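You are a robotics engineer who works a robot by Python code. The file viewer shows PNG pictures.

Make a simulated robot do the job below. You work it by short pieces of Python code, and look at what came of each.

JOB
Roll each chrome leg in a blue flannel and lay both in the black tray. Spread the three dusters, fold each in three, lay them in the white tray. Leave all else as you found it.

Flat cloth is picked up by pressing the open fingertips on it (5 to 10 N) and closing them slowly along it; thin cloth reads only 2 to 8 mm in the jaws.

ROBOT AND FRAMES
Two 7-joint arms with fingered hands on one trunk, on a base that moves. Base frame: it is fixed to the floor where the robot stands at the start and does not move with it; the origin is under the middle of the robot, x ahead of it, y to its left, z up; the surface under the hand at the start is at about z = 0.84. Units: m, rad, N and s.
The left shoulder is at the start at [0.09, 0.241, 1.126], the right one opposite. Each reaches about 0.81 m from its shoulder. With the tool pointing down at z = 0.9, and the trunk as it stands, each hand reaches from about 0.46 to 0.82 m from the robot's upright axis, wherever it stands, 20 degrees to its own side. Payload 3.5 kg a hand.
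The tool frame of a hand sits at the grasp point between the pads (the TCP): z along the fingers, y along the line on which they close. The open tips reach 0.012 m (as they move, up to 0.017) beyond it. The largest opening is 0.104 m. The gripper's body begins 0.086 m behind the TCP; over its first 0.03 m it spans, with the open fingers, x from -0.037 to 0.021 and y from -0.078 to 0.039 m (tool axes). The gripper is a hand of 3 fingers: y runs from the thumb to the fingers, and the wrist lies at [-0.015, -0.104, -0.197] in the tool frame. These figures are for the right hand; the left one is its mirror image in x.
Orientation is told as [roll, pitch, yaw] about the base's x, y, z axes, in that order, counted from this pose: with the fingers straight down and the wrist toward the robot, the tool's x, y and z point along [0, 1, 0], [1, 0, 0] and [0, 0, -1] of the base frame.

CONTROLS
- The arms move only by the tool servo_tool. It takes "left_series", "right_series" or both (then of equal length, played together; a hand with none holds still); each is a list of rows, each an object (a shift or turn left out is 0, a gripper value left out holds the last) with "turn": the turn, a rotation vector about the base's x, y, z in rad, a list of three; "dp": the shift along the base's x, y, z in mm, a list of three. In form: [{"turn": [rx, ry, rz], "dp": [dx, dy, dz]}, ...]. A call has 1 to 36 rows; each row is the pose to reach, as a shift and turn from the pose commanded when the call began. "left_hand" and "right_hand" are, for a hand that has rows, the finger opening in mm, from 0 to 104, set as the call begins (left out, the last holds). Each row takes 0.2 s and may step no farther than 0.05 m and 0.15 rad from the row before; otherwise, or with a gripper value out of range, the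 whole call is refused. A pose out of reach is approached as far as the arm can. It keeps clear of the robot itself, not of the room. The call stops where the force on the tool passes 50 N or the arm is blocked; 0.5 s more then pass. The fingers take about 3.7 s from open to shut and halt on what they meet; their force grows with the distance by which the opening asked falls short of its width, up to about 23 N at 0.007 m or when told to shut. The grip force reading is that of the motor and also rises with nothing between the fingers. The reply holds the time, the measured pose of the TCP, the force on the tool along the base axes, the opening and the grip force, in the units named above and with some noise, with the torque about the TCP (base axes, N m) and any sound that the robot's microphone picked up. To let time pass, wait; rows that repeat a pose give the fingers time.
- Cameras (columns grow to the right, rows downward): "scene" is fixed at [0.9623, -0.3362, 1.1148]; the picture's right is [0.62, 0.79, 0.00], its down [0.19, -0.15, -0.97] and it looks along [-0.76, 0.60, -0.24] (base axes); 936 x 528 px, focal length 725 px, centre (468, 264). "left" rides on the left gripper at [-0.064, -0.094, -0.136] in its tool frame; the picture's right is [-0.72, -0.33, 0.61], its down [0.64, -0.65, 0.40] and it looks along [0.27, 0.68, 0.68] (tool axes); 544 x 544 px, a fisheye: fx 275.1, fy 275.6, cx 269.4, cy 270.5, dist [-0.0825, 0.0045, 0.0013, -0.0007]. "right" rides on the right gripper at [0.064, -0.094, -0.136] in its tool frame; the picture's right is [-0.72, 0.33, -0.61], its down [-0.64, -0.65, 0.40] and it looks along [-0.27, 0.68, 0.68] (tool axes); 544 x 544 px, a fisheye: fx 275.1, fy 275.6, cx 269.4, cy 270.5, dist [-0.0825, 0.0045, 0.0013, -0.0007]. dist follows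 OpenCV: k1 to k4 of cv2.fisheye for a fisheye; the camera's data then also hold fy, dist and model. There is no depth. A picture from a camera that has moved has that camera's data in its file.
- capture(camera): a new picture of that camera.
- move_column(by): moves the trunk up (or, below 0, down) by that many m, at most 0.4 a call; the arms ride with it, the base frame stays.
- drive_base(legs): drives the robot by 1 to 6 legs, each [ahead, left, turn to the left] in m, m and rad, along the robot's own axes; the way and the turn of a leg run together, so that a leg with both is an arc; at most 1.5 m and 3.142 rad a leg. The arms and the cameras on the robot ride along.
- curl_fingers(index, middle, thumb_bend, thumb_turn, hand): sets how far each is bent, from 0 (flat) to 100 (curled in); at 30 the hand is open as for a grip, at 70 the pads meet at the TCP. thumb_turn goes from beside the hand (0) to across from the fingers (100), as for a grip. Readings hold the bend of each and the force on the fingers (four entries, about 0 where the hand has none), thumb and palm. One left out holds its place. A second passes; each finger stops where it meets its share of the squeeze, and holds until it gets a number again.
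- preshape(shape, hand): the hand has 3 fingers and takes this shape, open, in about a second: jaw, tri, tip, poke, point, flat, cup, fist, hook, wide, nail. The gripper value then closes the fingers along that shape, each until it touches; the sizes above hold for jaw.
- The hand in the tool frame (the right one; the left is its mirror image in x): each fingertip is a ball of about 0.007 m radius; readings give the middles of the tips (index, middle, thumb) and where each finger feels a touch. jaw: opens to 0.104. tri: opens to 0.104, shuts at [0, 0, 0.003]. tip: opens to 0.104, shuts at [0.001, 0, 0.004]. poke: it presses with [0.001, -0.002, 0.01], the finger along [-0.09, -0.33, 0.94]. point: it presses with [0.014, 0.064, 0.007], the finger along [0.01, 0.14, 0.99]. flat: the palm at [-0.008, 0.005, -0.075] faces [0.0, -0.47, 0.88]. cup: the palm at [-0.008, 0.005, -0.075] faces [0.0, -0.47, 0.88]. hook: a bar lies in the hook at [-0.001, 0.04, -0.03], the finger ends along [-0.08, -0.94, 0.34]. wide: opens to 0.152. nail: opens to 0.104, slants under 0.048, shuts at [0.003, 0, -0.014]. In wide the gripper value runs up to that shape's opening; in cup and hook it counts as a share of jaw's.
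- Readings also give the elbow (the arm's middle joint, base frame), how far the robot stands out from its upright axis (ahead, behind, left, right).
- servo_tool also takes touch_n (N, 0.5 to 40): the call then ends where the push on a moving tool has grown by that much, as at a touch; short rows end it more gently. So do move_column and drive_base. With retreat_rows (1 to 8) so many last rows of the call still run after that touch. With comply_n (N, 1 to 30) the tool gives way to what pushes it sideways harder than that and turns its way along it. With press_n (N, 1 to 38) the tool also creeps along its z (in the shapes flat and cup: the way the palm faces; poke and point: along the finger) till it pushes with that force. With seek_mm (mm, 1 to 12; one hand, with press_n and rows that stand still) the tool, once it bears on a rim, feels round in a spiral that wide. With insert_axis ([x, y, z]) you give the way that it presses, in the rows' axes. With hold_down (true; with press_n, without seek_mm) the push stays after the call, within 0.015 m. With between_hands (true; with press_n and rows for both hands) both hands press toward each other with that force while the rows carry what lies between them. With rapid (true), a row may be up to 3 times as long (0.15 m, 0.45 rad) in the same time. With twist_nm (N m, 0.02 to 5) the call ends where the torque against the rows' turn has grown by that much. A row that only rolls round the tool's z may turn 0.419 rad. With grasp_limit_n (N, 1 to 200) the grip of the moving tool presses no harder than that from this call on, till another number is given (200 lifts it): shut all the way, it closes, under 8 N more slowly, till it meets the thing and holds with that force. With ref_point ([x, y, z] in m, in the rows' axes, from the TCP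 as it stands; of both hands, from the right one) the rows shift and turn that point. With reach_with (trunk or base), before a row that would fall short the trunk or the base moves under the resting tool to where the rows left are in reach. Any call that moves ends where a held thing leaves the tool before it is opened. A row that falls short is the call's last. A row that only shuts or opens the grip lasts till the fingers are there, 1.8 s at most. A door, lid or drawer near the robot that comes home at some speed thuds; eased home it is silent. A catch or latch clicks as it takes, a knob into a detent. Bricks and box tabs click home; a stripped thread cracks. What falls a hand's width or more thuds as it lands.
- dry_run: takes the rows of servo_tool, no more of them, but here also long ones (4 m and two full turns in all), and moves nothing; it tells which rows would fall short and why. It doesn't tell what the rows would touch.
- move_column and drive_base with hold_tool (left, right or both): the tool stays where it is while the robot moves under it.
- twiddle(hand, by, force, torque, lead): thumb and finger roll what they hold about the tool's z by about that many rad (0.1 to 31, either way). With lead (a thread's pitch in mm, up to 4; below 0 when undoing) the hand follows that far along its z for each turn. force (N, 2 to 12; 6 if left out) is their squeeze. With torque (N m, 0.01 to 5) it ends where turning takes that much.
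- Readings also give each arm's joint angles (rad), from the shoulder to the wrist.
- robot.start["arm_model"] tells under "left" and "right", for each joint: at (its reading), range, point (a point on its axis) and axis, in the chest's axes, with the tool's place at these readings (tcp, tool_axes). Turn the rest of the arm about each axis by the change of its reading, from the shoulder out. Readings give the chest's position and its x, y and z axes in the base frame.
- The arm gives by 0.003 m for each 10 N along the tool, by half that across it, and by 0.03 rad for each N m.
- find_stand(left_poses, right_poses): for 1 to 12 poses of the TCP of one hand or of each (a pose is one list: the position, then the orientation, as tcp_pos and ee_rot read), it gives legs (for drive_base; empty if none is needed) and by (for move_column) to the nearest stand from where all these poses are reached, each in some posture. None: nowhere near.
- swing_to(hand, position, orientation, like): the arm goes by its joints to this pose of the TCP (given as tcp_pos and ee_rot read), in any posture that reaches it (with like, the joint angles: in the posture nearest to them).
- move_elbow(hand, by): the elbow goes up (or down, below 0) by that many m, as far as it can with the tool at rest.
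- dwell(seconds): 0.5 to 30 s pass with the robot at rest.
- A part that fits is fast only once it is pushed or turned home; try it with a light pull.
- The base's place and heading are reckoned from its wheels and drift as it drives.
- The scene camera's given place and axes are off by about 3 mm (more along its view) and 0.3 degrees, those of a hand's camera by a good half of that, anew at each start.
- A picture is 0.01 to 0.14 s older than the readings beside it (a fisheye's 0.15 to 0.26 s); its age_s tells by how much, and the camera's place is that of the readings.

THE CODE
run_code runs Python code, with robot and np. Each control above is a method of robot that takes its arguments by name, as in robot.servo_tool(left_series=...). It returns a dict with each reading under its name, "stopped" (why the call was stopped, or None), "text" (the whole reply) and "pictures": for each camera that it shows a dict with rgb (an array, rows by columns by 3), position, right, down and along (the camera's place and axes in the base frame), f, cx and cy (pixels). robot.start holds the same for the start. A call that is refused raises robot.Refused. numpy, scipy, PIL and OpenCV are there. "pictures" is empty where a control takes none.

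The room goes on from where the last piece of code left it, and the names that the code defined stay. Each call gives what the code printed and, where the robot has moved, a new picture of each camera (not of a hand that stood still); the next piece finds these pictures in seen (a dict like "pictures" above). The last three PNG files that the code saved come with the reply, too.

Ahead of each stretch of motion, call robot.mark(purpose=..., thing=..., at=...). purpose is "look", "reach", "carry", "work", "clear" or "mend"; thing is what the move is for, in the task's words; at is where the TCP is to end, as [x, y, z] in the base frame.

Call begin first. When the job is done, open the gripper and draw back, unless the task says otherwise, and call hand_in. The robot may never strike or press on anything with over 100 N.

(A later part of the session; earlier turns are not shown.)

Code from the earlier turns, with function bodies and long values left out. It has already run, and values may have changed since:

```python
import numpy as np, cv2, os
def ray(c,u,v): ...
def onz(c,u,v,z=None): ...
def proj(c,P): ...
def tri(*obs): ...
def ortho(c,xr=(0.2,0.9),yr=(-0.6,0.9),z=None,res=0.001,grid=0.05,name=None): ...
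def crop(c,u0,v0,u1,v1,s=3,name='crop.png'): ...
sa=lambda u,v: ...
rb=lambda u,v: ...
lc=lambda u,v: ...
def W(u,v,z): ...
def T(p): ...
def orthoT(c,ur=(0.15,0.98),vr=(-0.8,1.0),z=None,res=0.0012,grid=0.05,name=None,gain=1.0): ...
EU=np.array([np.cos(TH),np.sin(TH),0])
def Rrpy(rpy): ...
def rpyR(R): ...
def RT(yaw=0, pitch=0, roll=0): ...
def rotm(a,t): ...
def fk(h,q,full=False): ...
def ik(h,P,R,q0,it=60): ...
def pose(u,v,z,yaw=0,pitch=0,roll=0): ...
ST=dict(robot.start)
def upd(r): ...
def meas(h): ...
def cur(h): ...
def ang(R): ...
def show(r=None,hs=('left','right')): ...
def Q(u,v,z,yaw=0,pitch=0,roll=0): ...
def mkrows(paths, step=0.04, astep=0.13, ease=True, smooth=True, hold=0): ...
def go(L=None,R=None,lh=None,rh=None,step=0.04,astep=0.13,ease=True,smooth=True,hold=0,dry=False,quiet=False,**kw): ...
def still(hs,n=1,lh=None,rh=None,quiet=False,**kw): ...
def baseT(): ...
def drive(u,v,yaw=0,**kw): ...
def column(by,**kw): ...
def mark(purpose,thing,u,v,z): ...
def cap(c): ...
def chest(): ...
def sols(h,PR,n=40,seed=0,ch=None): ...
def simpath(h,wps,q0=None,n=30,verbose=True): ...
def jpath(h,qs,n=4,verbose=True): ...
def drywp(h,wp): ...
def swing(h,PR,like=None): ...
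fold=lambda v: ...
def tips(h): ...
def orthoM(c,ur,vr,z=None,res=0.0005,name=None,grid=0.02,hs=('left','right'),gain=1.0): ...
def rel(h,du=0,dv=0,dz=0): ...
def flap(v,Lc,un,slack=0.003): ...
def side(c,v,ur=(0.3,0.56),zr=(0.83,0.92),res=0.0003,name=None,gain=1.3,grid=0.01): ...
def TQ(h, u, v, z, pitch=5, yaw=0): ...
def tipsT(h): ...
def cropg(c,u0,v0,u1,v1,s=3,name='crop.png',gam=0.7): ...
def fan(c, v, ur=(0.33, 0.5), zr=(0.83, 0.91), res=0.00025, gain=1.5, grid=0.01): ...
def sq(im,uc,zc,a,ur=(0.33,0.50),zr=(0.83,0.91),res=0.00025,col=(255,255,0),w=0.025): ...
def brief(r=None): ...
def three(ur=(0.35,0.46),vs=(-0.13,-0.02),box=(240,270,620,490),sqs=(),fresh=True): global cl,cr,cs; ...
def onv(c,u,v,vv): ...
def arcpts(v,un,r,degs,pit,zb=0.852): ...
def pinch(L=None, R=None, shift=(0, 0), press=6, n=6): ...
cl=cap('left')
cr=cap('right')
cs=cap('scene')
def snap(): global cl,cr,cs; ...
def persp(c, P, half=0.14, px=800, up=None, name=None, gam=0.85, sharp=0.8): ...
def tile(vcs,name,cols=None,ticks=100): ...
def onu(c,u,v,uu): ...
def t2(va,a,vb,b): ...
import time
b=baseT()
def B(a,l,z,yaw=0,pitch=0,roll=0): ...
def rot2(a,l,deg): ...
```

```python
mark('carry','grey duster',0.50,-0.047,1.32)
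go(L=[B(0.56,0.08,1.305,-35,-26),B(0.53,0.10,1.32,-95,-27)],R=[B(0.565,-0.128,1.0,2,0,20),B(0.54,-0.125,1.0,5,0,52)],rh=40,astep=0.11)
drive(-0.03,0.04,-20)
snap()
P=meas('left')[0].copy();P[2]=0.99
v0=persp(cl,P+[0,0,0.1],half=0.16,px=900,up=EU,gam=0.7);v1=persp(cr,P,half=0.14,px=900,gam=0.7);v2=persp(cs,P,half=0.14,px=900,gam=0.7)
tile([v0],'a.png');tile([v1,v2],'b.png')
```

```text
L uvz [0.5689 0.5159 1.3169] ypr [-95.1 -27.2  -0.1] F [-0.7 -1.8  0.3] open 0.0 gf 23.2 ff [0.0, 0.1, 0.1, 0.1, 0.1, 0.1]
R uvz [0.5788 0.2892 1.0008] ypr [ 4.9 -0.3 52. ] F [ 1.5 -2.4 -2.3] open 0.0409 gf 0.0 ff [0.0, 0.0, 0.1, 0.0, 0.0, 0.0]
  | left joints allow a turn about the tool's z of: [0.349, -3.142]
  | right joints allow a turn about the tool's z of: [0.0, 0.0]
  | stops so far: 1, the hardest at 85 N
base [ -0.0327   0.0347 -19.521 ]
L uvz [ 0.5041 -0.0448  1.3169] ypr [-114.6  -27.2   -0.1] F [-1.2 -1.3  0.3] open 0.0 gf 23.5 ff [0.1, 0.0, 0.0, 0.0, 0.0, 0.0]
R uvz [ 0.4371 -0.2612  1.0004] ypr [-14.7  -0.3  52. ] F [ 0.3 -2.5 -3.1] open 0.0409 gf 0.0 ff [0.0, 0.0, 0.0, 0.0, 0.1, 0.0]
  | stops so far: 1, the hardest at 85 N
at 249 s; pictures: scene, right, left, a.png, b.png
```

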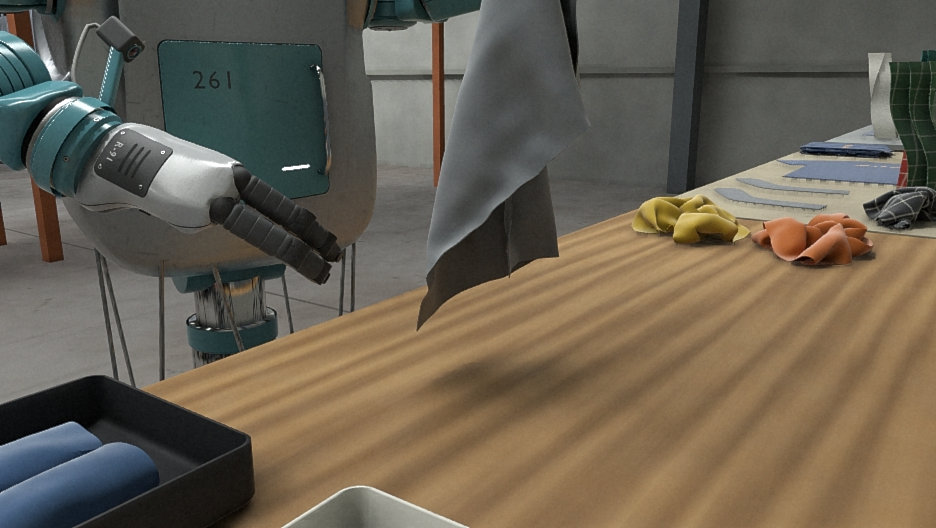

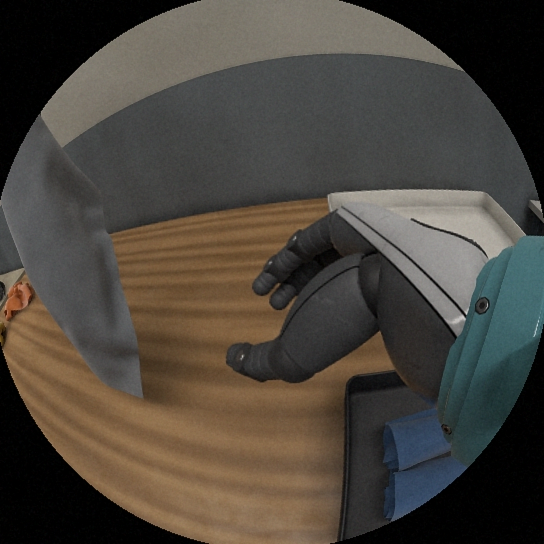

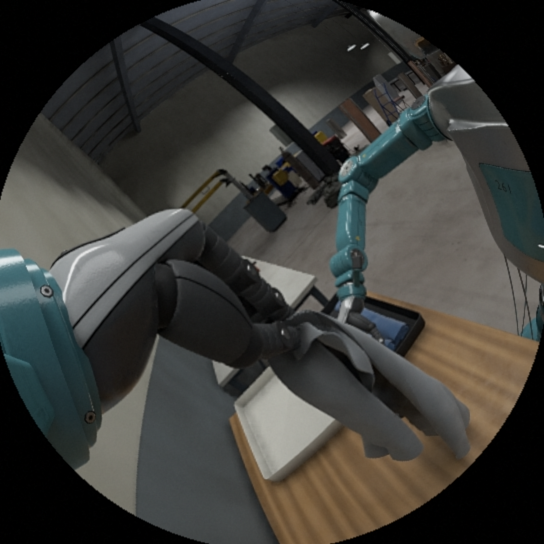

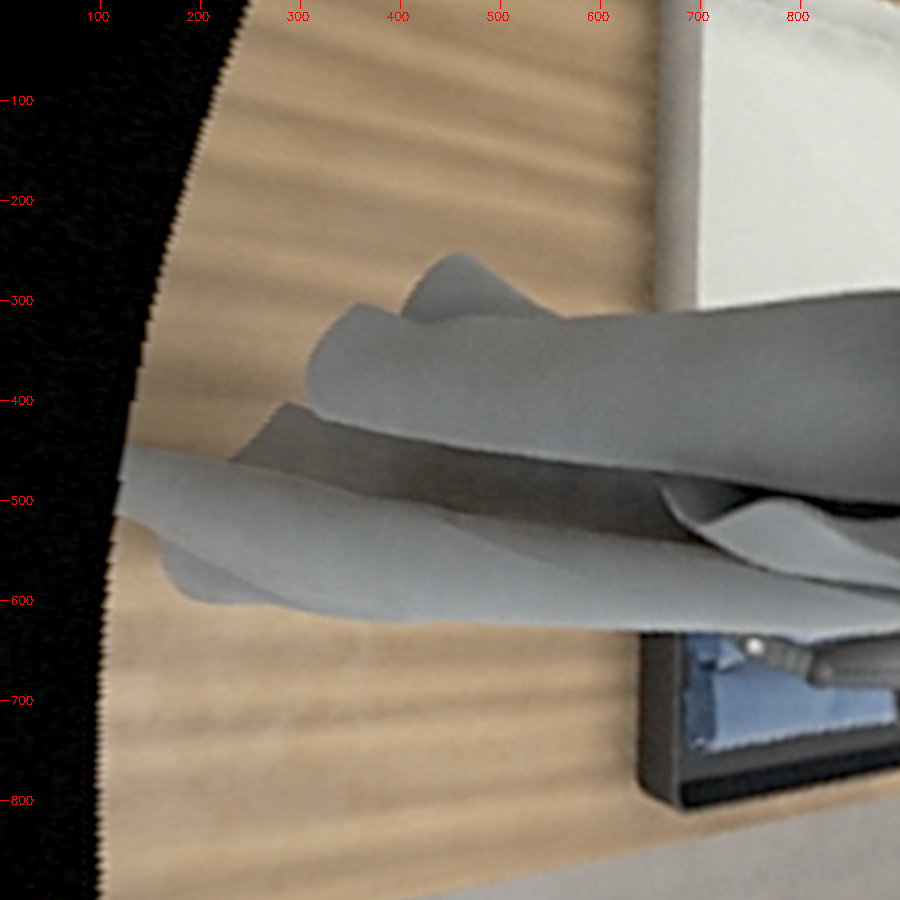

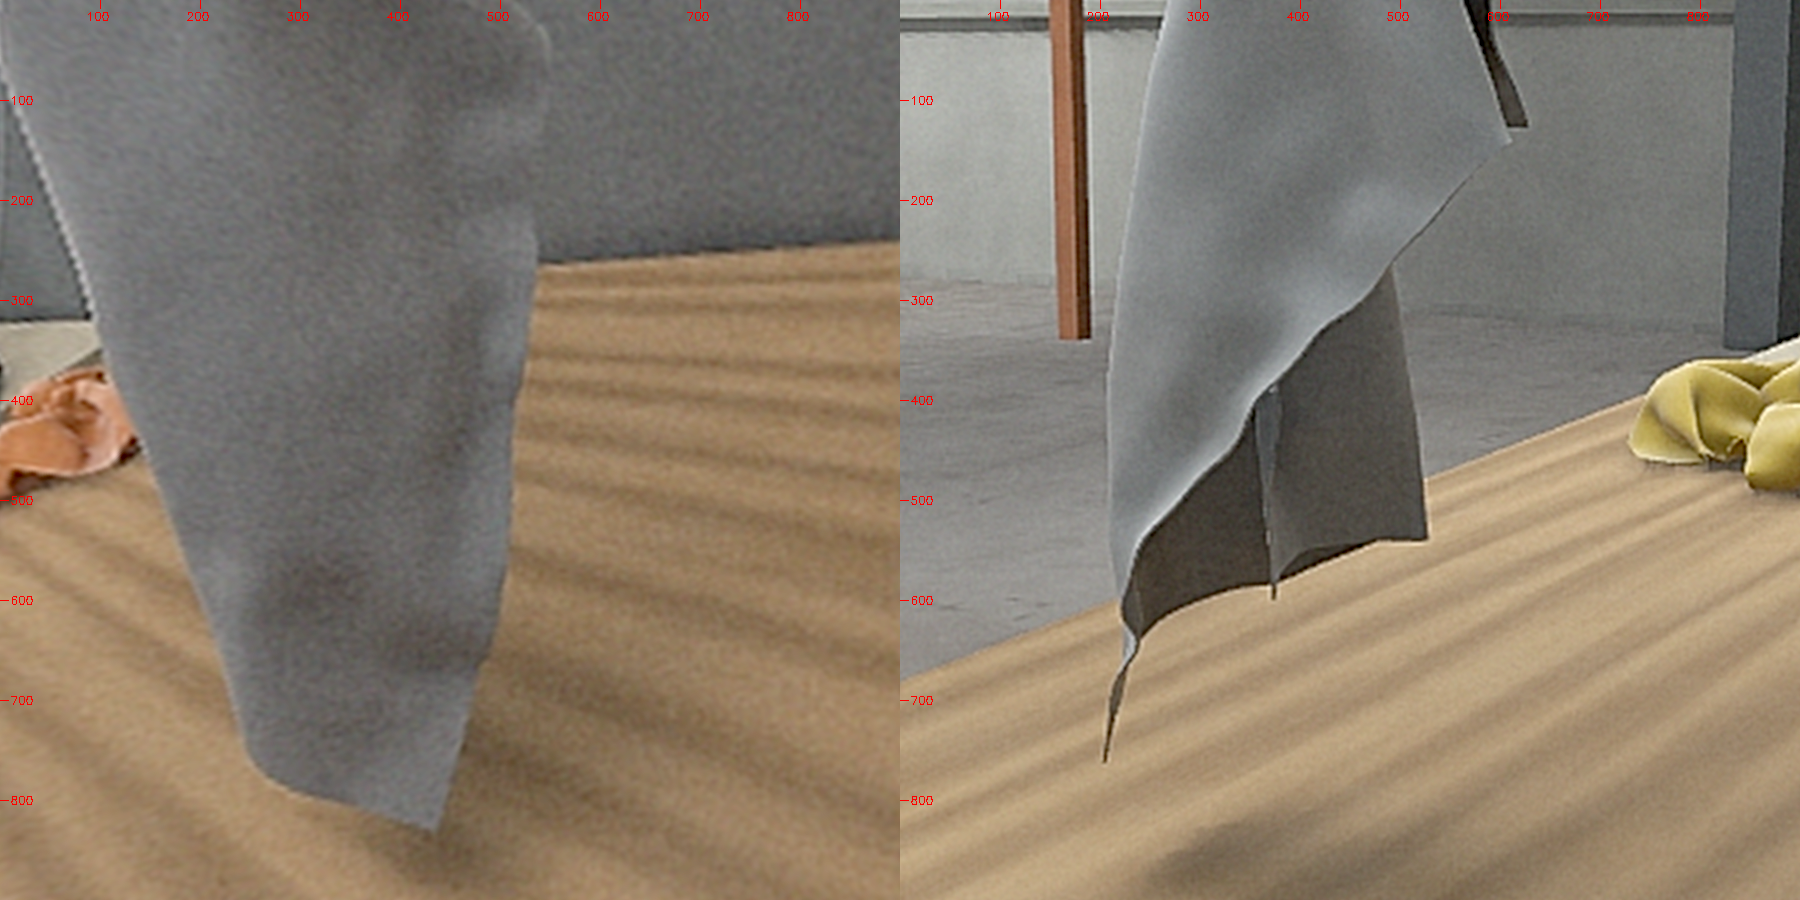

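```python
time.sleep(2.5)
snap()
P=meas('left')[0].copy();P[2]=1.04
v0=persp(cl,P+[0,0,0.08],half=0.16,px=900,up=EU,gam=0.7);v1=persp(cr,P,half=0.16,px=900,gam=0.7);v2=persp(cs,P,half=0.16,px=900,gam=0.7)
tile([v0],'a.png');tile([v1,v2],'b.png')
print(T(cl['position']),T(cr['position']))
```

```text
[0.5072 0.1134 1.3951] [ 0.3265 -0.3036  1.1329]
at 254 s; pictures: a.png, b.png
```

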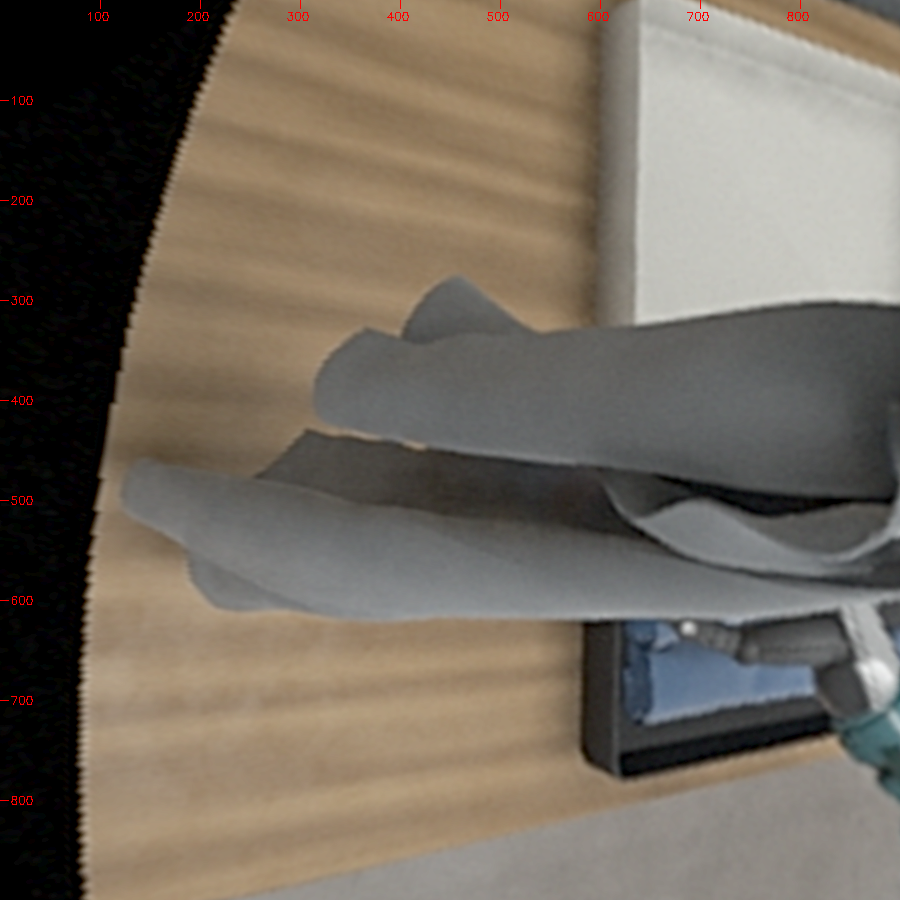

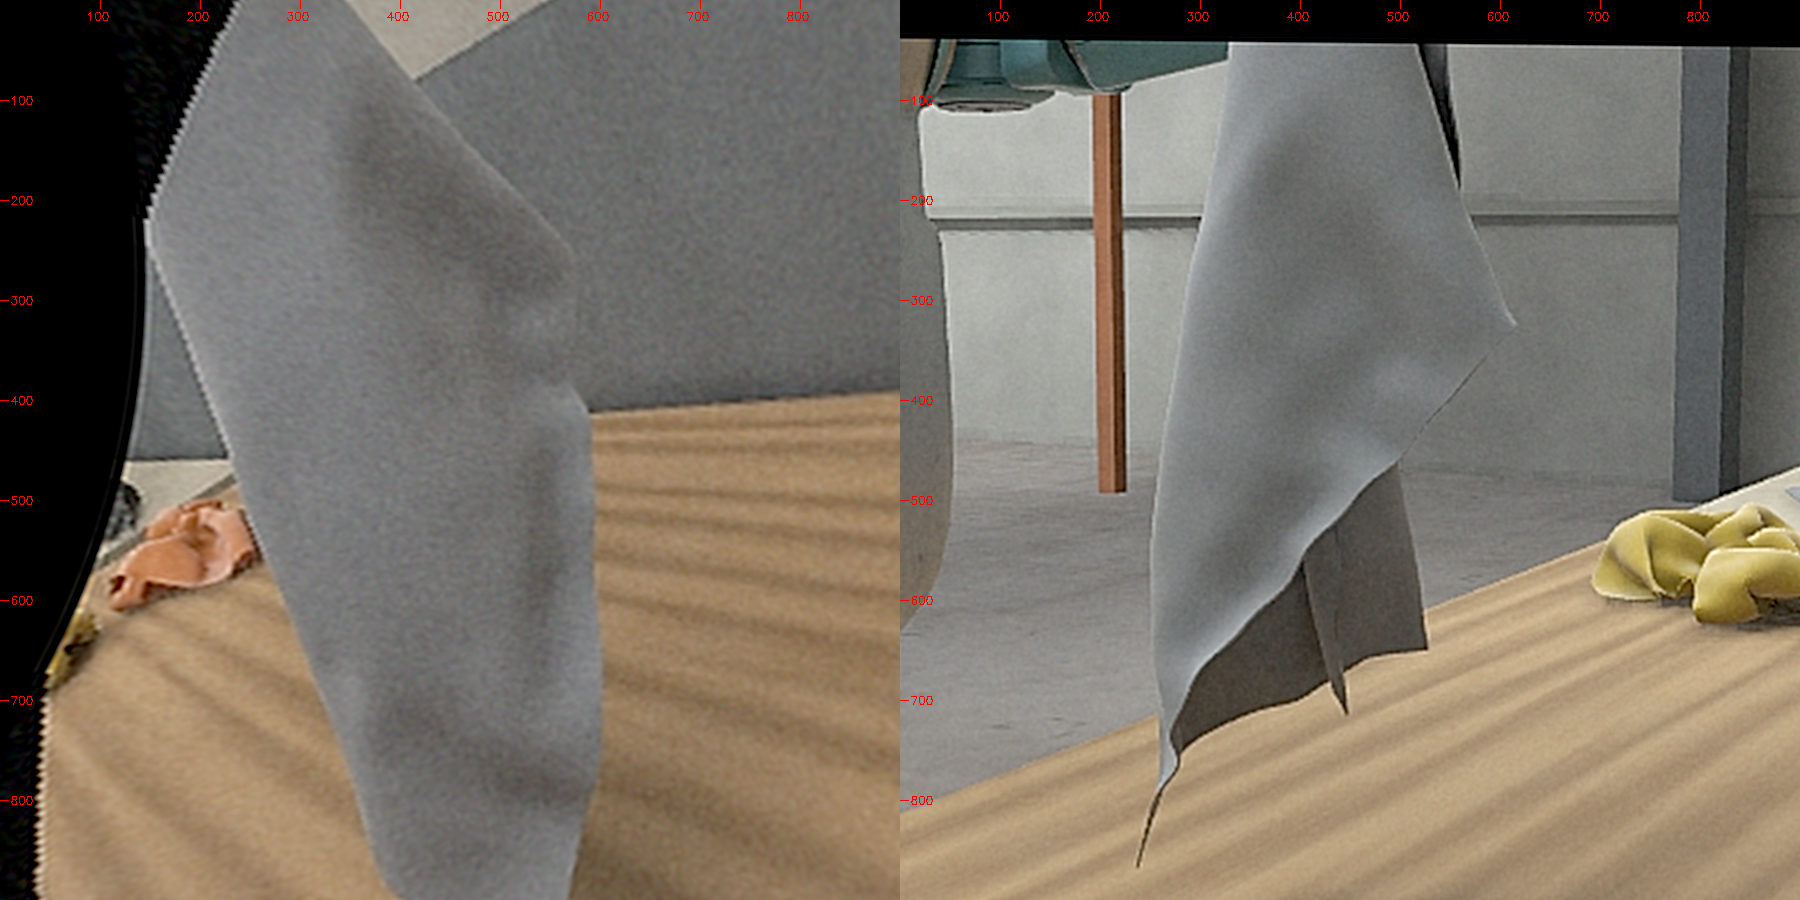

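```python
ims=[]
for i in range(6):
    c=cap('scene');ims.append(persp(c,P,half=0.16,px=600,gam=0.7));time.sleep(0.3)
tile(ims,'a.png',cols=3)
snap()
v0=persp(cl,P+[0,0,0.08],half=0.16,px=900,up=EU,gam=0.7);v1=persp(cr,P-[0,0,0.03],half=0.16,px=900,gam=0.7);v2=persp(cs,P,half=0.16,px=900,gam=0.7)
tile([v0,v2],'b.png');tile([v1],'c.png')
```

```text
at 255 s; pictures: a.png, b.png, c.png
```

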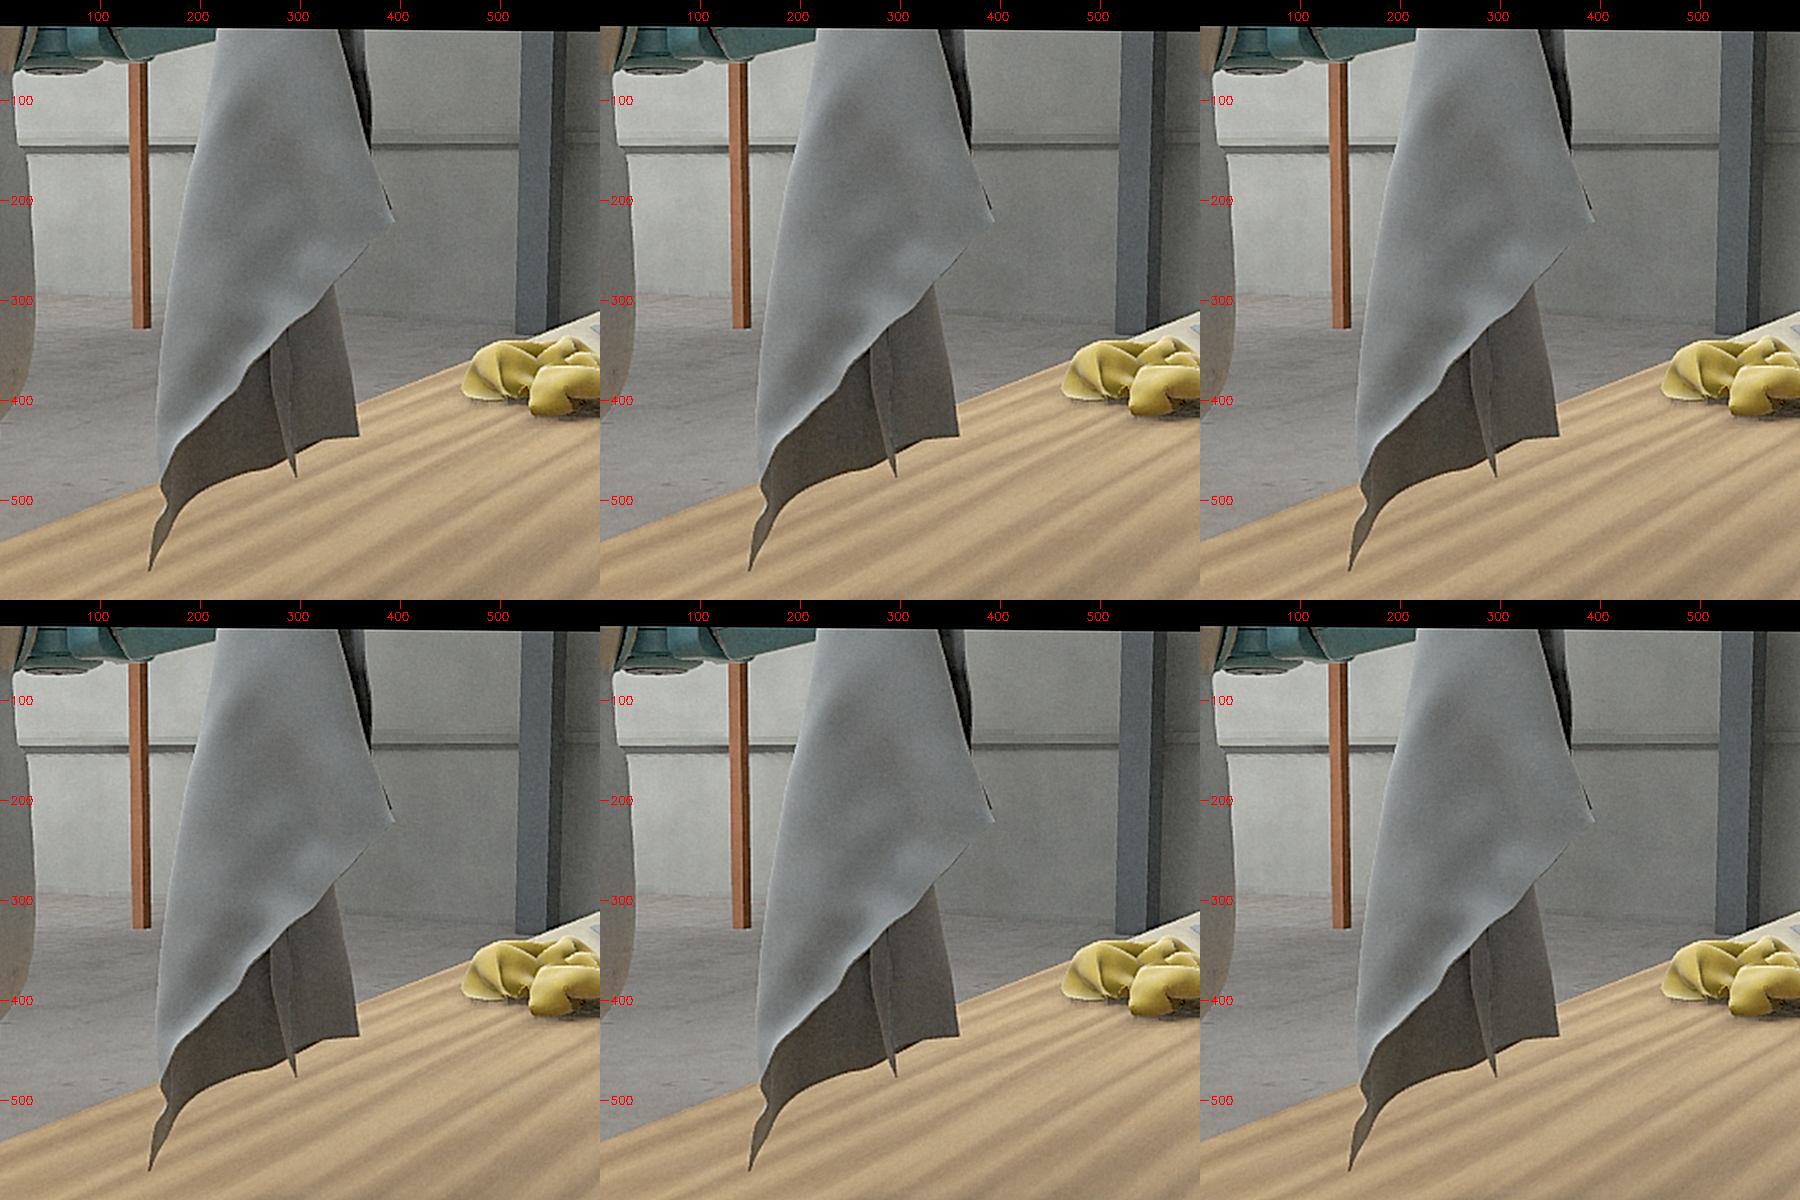

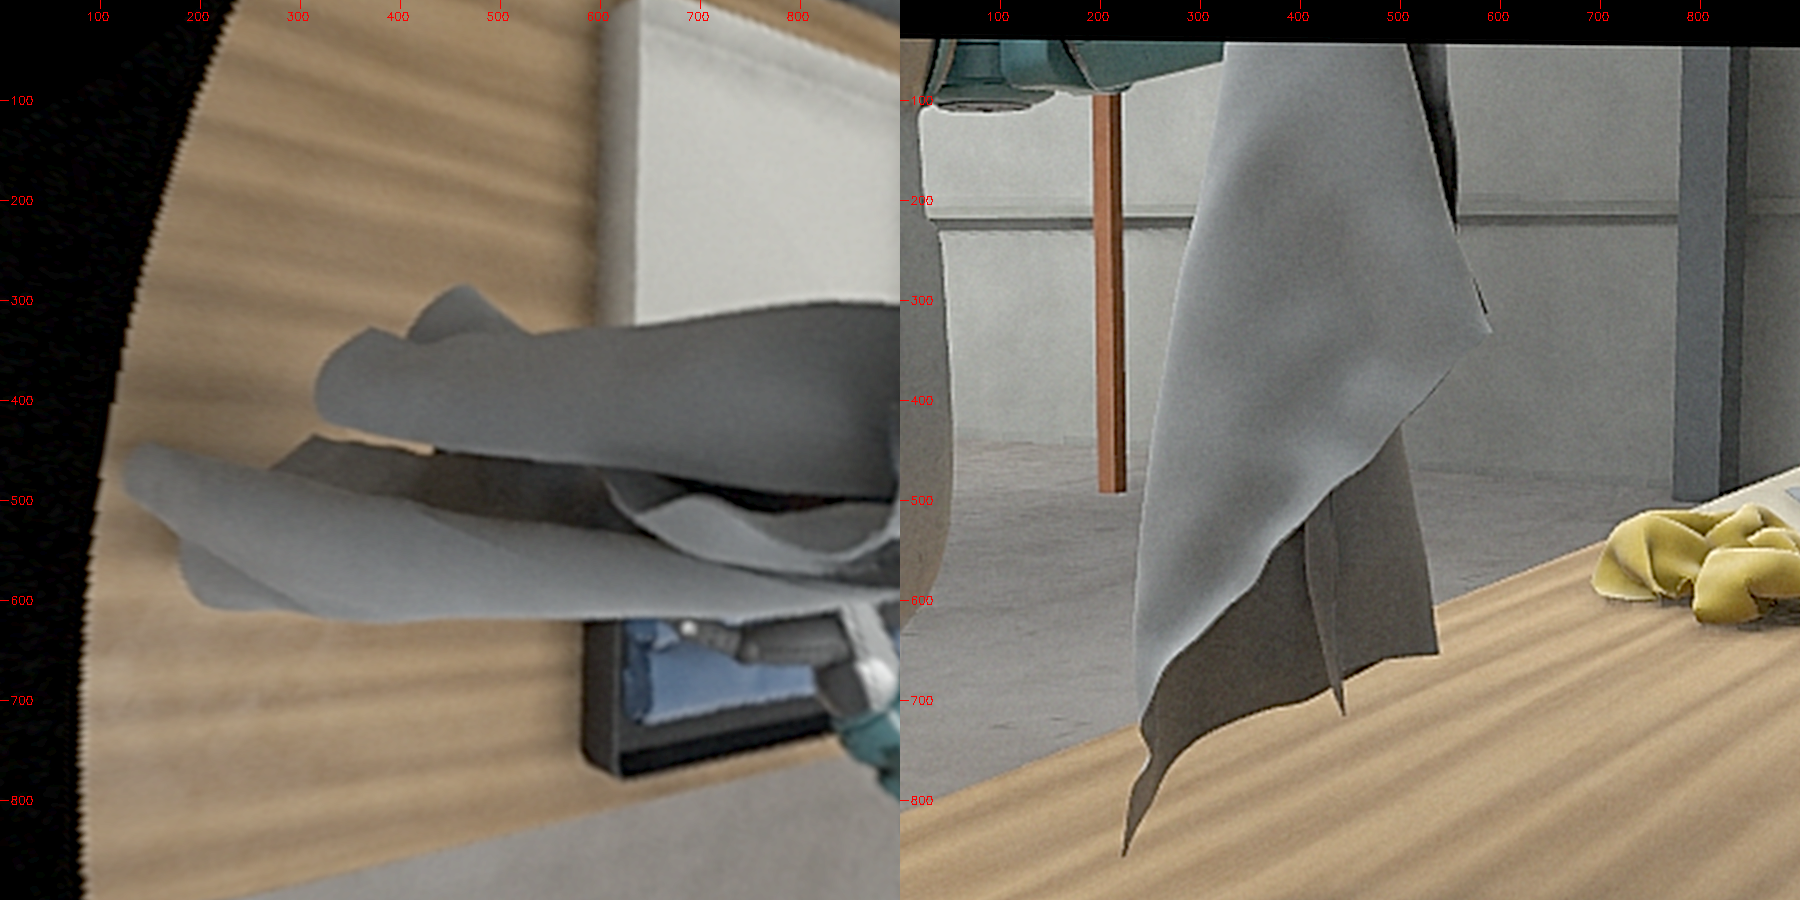

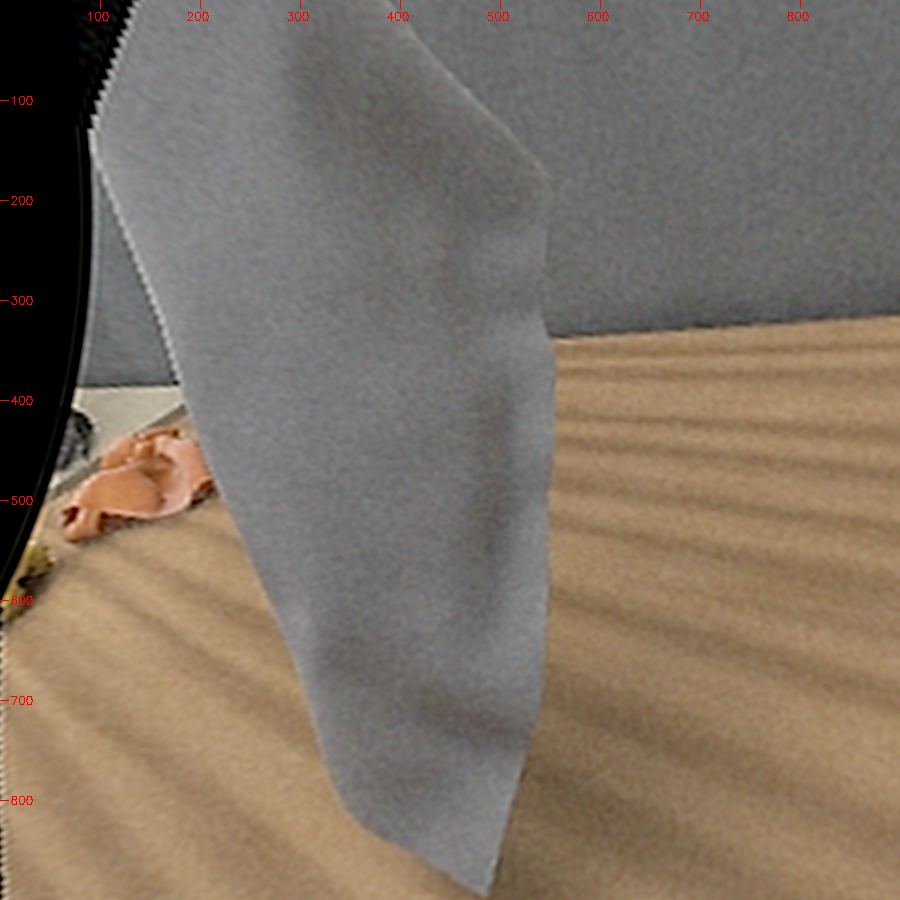

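```python
print('B',t2(v0,(315,434),v2,(443,714)))
print('F',t2(v0,(128,470),v2,(538,653)))
print('C',t2(v1,(487,896),v2,(223,856)))
print('E1',t2(v0,(460,285),v2,(592,332)),t2(v1,(548,180),v2,(592,332)),t2(v1,(548,180),v0,(460,285)))
print('E2',t2(v0,(372,328),v2,(587,313)),t2(v0,(316,400),v2,(587,313)))
def dots(vc,pts,col=(255,0,0)):
    im=vc['rgb']=np.ascontiguousarray(vc['rgb'])
    for p in pts:
        x,y=proj(vc,np.asarray(p));cv2.circle(im,(int(round(x)),int(round(y))),3,col,-1)
vr_=persp(cs,meas('right')[0],half=0.07,px=900,gam=0.6);dots(vr_,tips('right'));tile([vr_],'a.png')
print(tipsT('right'))
```

```text
B (array([ 0.5108, -0.061 ,  0.9484]), [0.0003, 0.0003])
F (array([0.4959, 0.0355, 0.9496]), [0.0027, 0.0027])
C (array([ 0.422 , -0.072 ,  0.8852]), [0.0004, 0.0004])
E1 (array([ 0.5705, -0.0696,  1.0847]), [0.0004, 0.0004]) (array([ 0.5712, -0.0711,  1.0818]), [0.003, 0.003]) (array([ 0.5708, -0.0724,  1.0793]), [0.0007, 0.0007])
E2 (array([ 0.5498, -0.0288,  1.089 ]), [0.0, 0.0]) (array([ 0.5291, -0.003 ,  1.0886]), [0.0077, 0.0077])
[[ 0.465  -0.2615  1.0026]
 [ 0.4626 -0.2716  0.9895]
 [ 0.4101 -0.2518  0.9979]]
at 255 s; pictures: a.png
```

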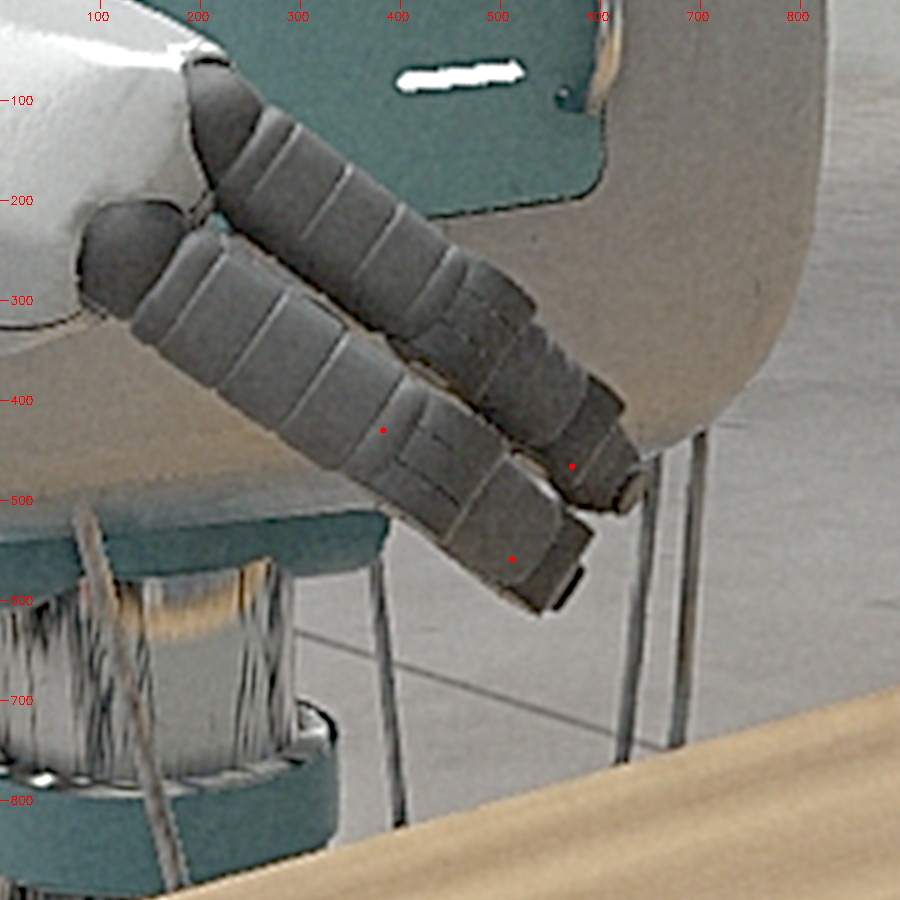

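```python
def dens(pl,n=40):
    pl=np.array(pl,float);return np.concatenate([np.linspace(a,b,n) for a,b in zip(pl[:-1],pl[1:])])
def curve(va,pa,vb,pl):
    D=dens(pl)
    for a in pa:
        res=[tri((va,*a),(vb,*b)) for b in D];i=int(np.argmin([r[1][0] if False else np.linalg.norm(r[1]) for r in res]))
        # finer: use own distance
        def dd(b):
            oa,ob=np.array(va['position']),np.array(vb['position']);da,db=rayd(va,*a),rayd(vb,*b);n=np.cross(da,db);return abs((ob-oa)@n)/np.linalg.norm(n)
        i=int(np.argmin([dd(b) for b in D]));print(a,D[i].round(),T(res[i][0]),round(dd(D[i]),4))
def rayd(c,x,y):
    d=ray(c,x,y);return np.asarray(d[1] if isinstance(d,tuple) else d)
curve(v2,[(500,422),(430,492),(370,555),(310,628),(265,668),(243,735),(248,770)],v1,[(548,180),(543,310),(555,380),(548,520),(547,620),(535,730),(510,810),(487,896)])
print()
curve(v2,[(430,690),(415,630),(405,570),(403,525)],v0,[(315,434),(370,445),(430,455),(520,466),(600,472)])
vz=persp(cs,W(0.505,-0.04,0.97),half=0.06,px=800,gam=0.5);vy=persp(cl,W(0.505,-0.04,0.97),half=0.08,px=800,up=EU,gam=0.5);tile([vz,vy],'a.png')
```

```text
(500, 422) [544. 273.] [ 0.5436 -0.0811  1.0553] 0.0004
(430, 492) [553. 366.] [ 0.5227 -0.0907  1.0319] 0.0002
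(370, 555) [551. 459.] [ 0.5024 -0.0959  1.0097] 0.0001
(310, 628) [548. 569.] [ 0.4807 -0.0996  0.9835] 0.0002
(265, 668) [545. 643.] [ 0.4649 -0.1041  0.9684] 0.0002
(243, 735) [534. 734.] [ 0.4508 -0.098   0.9417] 0.0002
(248, 770) [522. 773.] [ 0.446  -0.0886  0.9259] 0.0002

(430, 690) [335. 438.] [ 0.5091 -0.0679  0.9584] 0.0002
(415, 630) [362. 443.] [ 0.5063 -0.0733  0.9805] 0.0002
(405, 570) [385. 448.] [ 0.5042 -0.0764  1.0018] 0.0002
(403, 525) [398. 450.] [ 0.5032 -0.0755  1.0172] 0.0002
at 255 s; pictures: a.png
```

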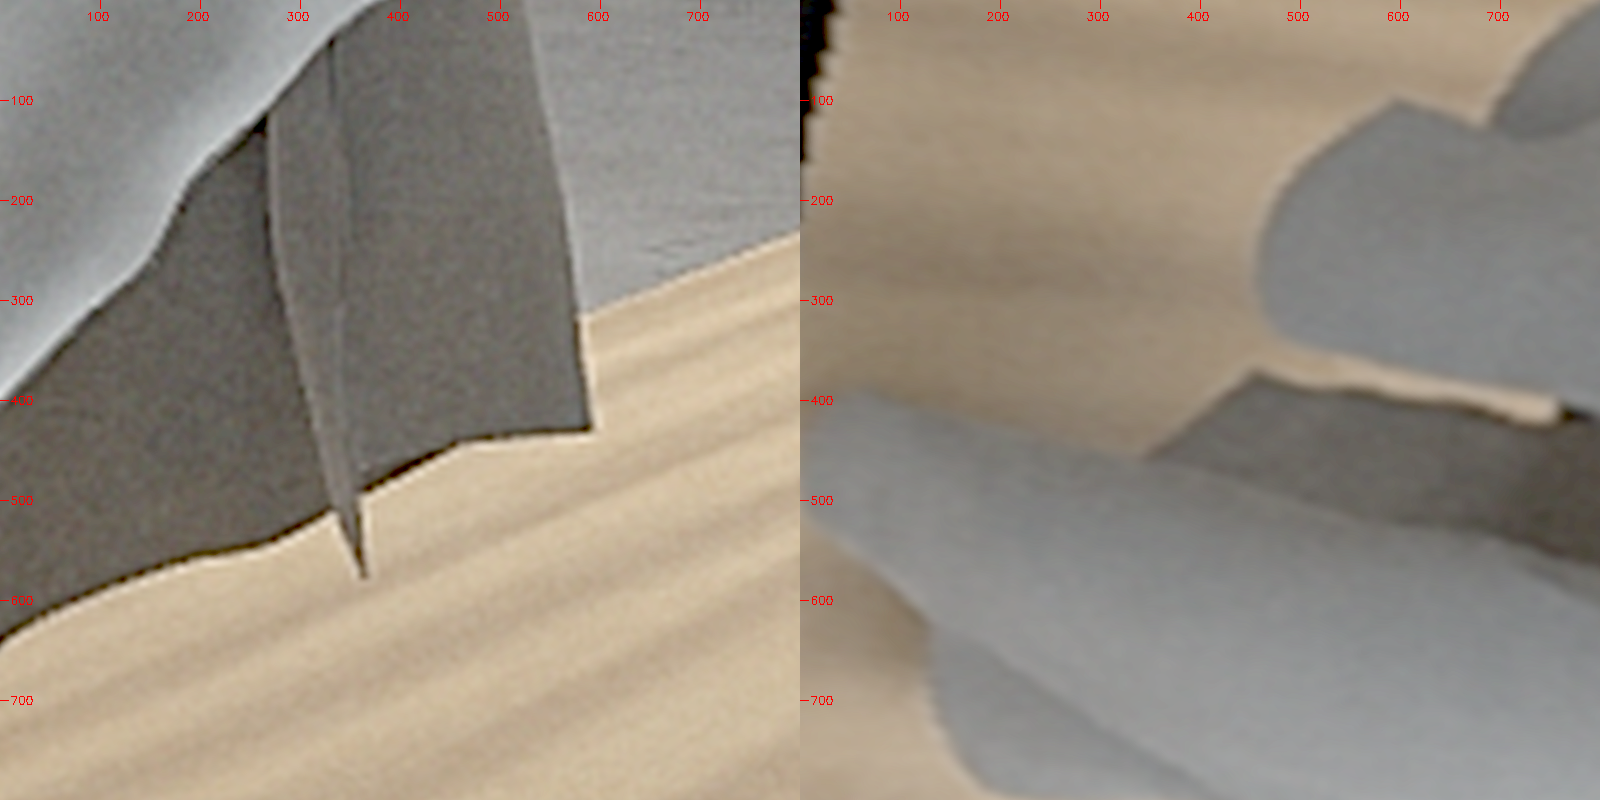

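```python
for yaw,roll in((0,80),(6,80),(12,80),(6,70),(12,70),(0,90),(8,90)):
    wp=[Q(0.52,-0.17,0.965,yaw-4,0,roll-8),Q(0.522,-0.11,0.957,yaw,0,roll),Q(0.499,-0.052,0.968,yaw,0,roll)]
    print(yaw,roll,drywp('right',wp)[:150]);print('   ',simpath('right',wp,verbose=False).round(2))
print(ST['right_joint angles'],T(ST['right_elbow']) if 'right_elbow' in ST else [k for k in ST])
```

```text
0 80 right hand would fall short: row 1, 2, 3 (row 1: joint 7 at its end (1 is at the shoulder); short by 0.011 m and 0.035 rad; another posture of the arm
    [ 0.65  0.04 -0.5   1.18 -1.57  0.84 -2.97]
6 80 right hand would fall short: row 1, 2, 3 (row 1: joint 7 at its end (1 is at the shoulder); short by 0.03 m and 0.105 rad; another posture of the arm 
    [ 0.62 -0.08 -0.23  1.08 -1.79  1.1  -2.97]
12 80 right hand would fall short: row 1, 2, 3 (row 1: joint 7 at its end (1 is at the shoulder); short by 0.043 m and 0.192 rad; another posture of the arm
    [ 0.74  0.09 -0.6   0.97 -1.4   0.99 -2.97]
6 70 right hand would fall short: row 1, 2, 3 (row 1: joint 7 at its end (1 is at the shoulder); short by 0.013 m and 0.035 rad; another posture of the arm
    [ 0.79  0.09 -0.65  1.14 -1.57  0.88 -2.97]
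12 70 right hand would fall short: row 1, 2, 3 (row 1: joint 7 at its end (1 is at the shoulder); short by 0.032 m and 0.105 rad; another posture of the arm
    [ 0.85  0.16 -0.79  1.04 -1.39  0.9  -2.97]
0 90 right hand would fall short: row 1, 2, 3 (row 1: joint 7 at its end (1 is at the shoulder); short by 0.03 m and 0.122 rad; another posture of the arm 
    [ 0.49 -0.17 -0.1   1.12 -1.79  1.07 -2.97]
8 90 right hand would fall short: row 1, 2, 3 (row 1: joint 7 at its end (1 is at the shoulder); short by 0.046 m and 0.227 rad; another posture of the arm
    [ 0.58 -0.14 -0.13  0.97 -1.71  1.18 -2.97]
[1.44, 0.96, -1.689, 1.754, -1.534, 0.241, -2.269] [ 0.0446 -0.4936  1.191 ]
at 255 s; pictures: scene
```

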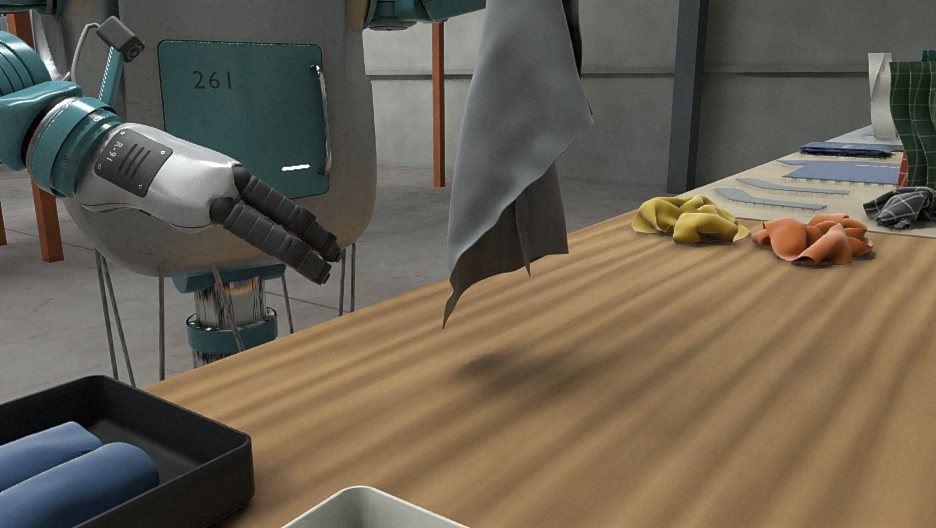

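```python
pl=T(meas('left')[0])
for dy in (-12,-18):
    wp=[Q(pl[0],pl[1],1.32,-114.6+dy,-27)];print(dy,drywp('left',wp)[:150],simpath('left',wp,verbose=False).round(2))
for yaw,roll,pt in((-7,72,0),(-5,72,5),(-10,78,0),(-3,65,0),(0,72,10)):
    wp=[Q(0.50,-0.17,0.975,yaw-4,pt,roll-8),Q(0.512,-0.11,0.957,yaw,pt,roll),Q(0.495,-0.052,0.968,yaw,pt,roll)]
    print(yaw,roll,pt,drywp('right',wp)[:150]);print('   ',simpath('right',wp,verbose=False).round(2))
```

```text
-12 every row is in reach [ 1.89  0.18 -0.66  0.4   1.97 -1.97 -1.15]
-18 left hand would fall short: row 1 (row 1: joint 6 at its end (1 is at the shoulder); short by 0.001 m and 0.087 rad; no clear posture reaches the last [ 2.04  0.17 -1.59  0.24  2.83 -1.98 -1.37]
-7 72 0 every row is in reach
    [ 0.96  0.37 -1.25  1.4  -1.4   0.23 -2.61]
-5 72 5 every row is in reach
    [ 1.11  0.39 -1.43  1.37 -1.1   0.22 -2.71]
-10 78 0 every row is in reach
    [ 0.66  0.22 -0.8   1.39 -1.63  0.45 -2.69]
-3 65 0 every row is in reach
    [ 1.18  0.39 -1.5   1.39 -1.27  0.2  -2.61]
0 72 10 every row is in reach
    [ 1.11  0.34 -1.35  1.26 -1.05  0.43 -2.75]
at 255 s; pictures: scene
```

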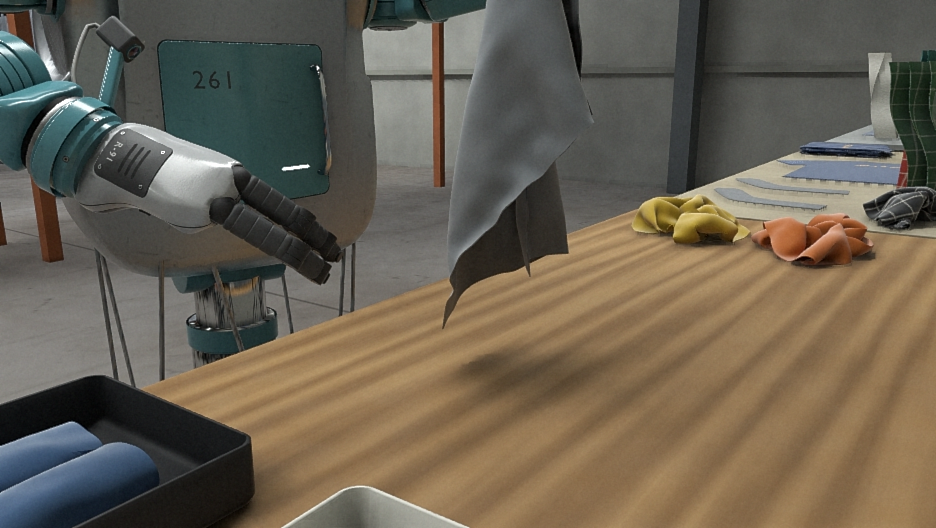

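```python
mark('reach','grey duster second corner',0.499,-0.052,0.968)
wp=[Q(0.50,-0.19,0.98,-8,2,64),Q(0.522,-0.125,0.96,-5,4,72),Q(0.514,-0.085,0.958,-5,4,72)]
print(drywp('right',wp))
go(R=wp,rh=32,step=0.03)
snap()
Pb=W(0.505,-0.06,0.97)
v0=persp(cl,Pb,half=0.09,px=640,up=EU,gam=0.6);v1=persp(cr,Pb,half=0.09,px=640,gam=0.6);v2=persp(cs,Pb,half=0.09,px=640,gam=0.6)
for v in(v0,v1,v2):dots(v,tips('right'))
tile([v0,v1,v2],'a.png');print(tipsT('right'))
```

```text
every row is in reach
R uvz [ 0.5131 -0.0866  0.9578] ypr [-5.  4. 72.] F [ 0.4 -3.4 -2.4] open 0.0318 gf 0.1 ff [0.0, 0.0, 0.0, 0.1, 0.1, 0.0]
  | right joints allow a turn about the tool's z of: [1.571, 0.0]
  | stops so far: 1, the hardest at 85 N
[[ 0.5369 -0.0833  0.9604]
 [ 0.5348 -0.0886  0.9449]
 [ 0.4889 -0.081   0.9587]]
at 258 s; pictures: scene, right, a.png
```

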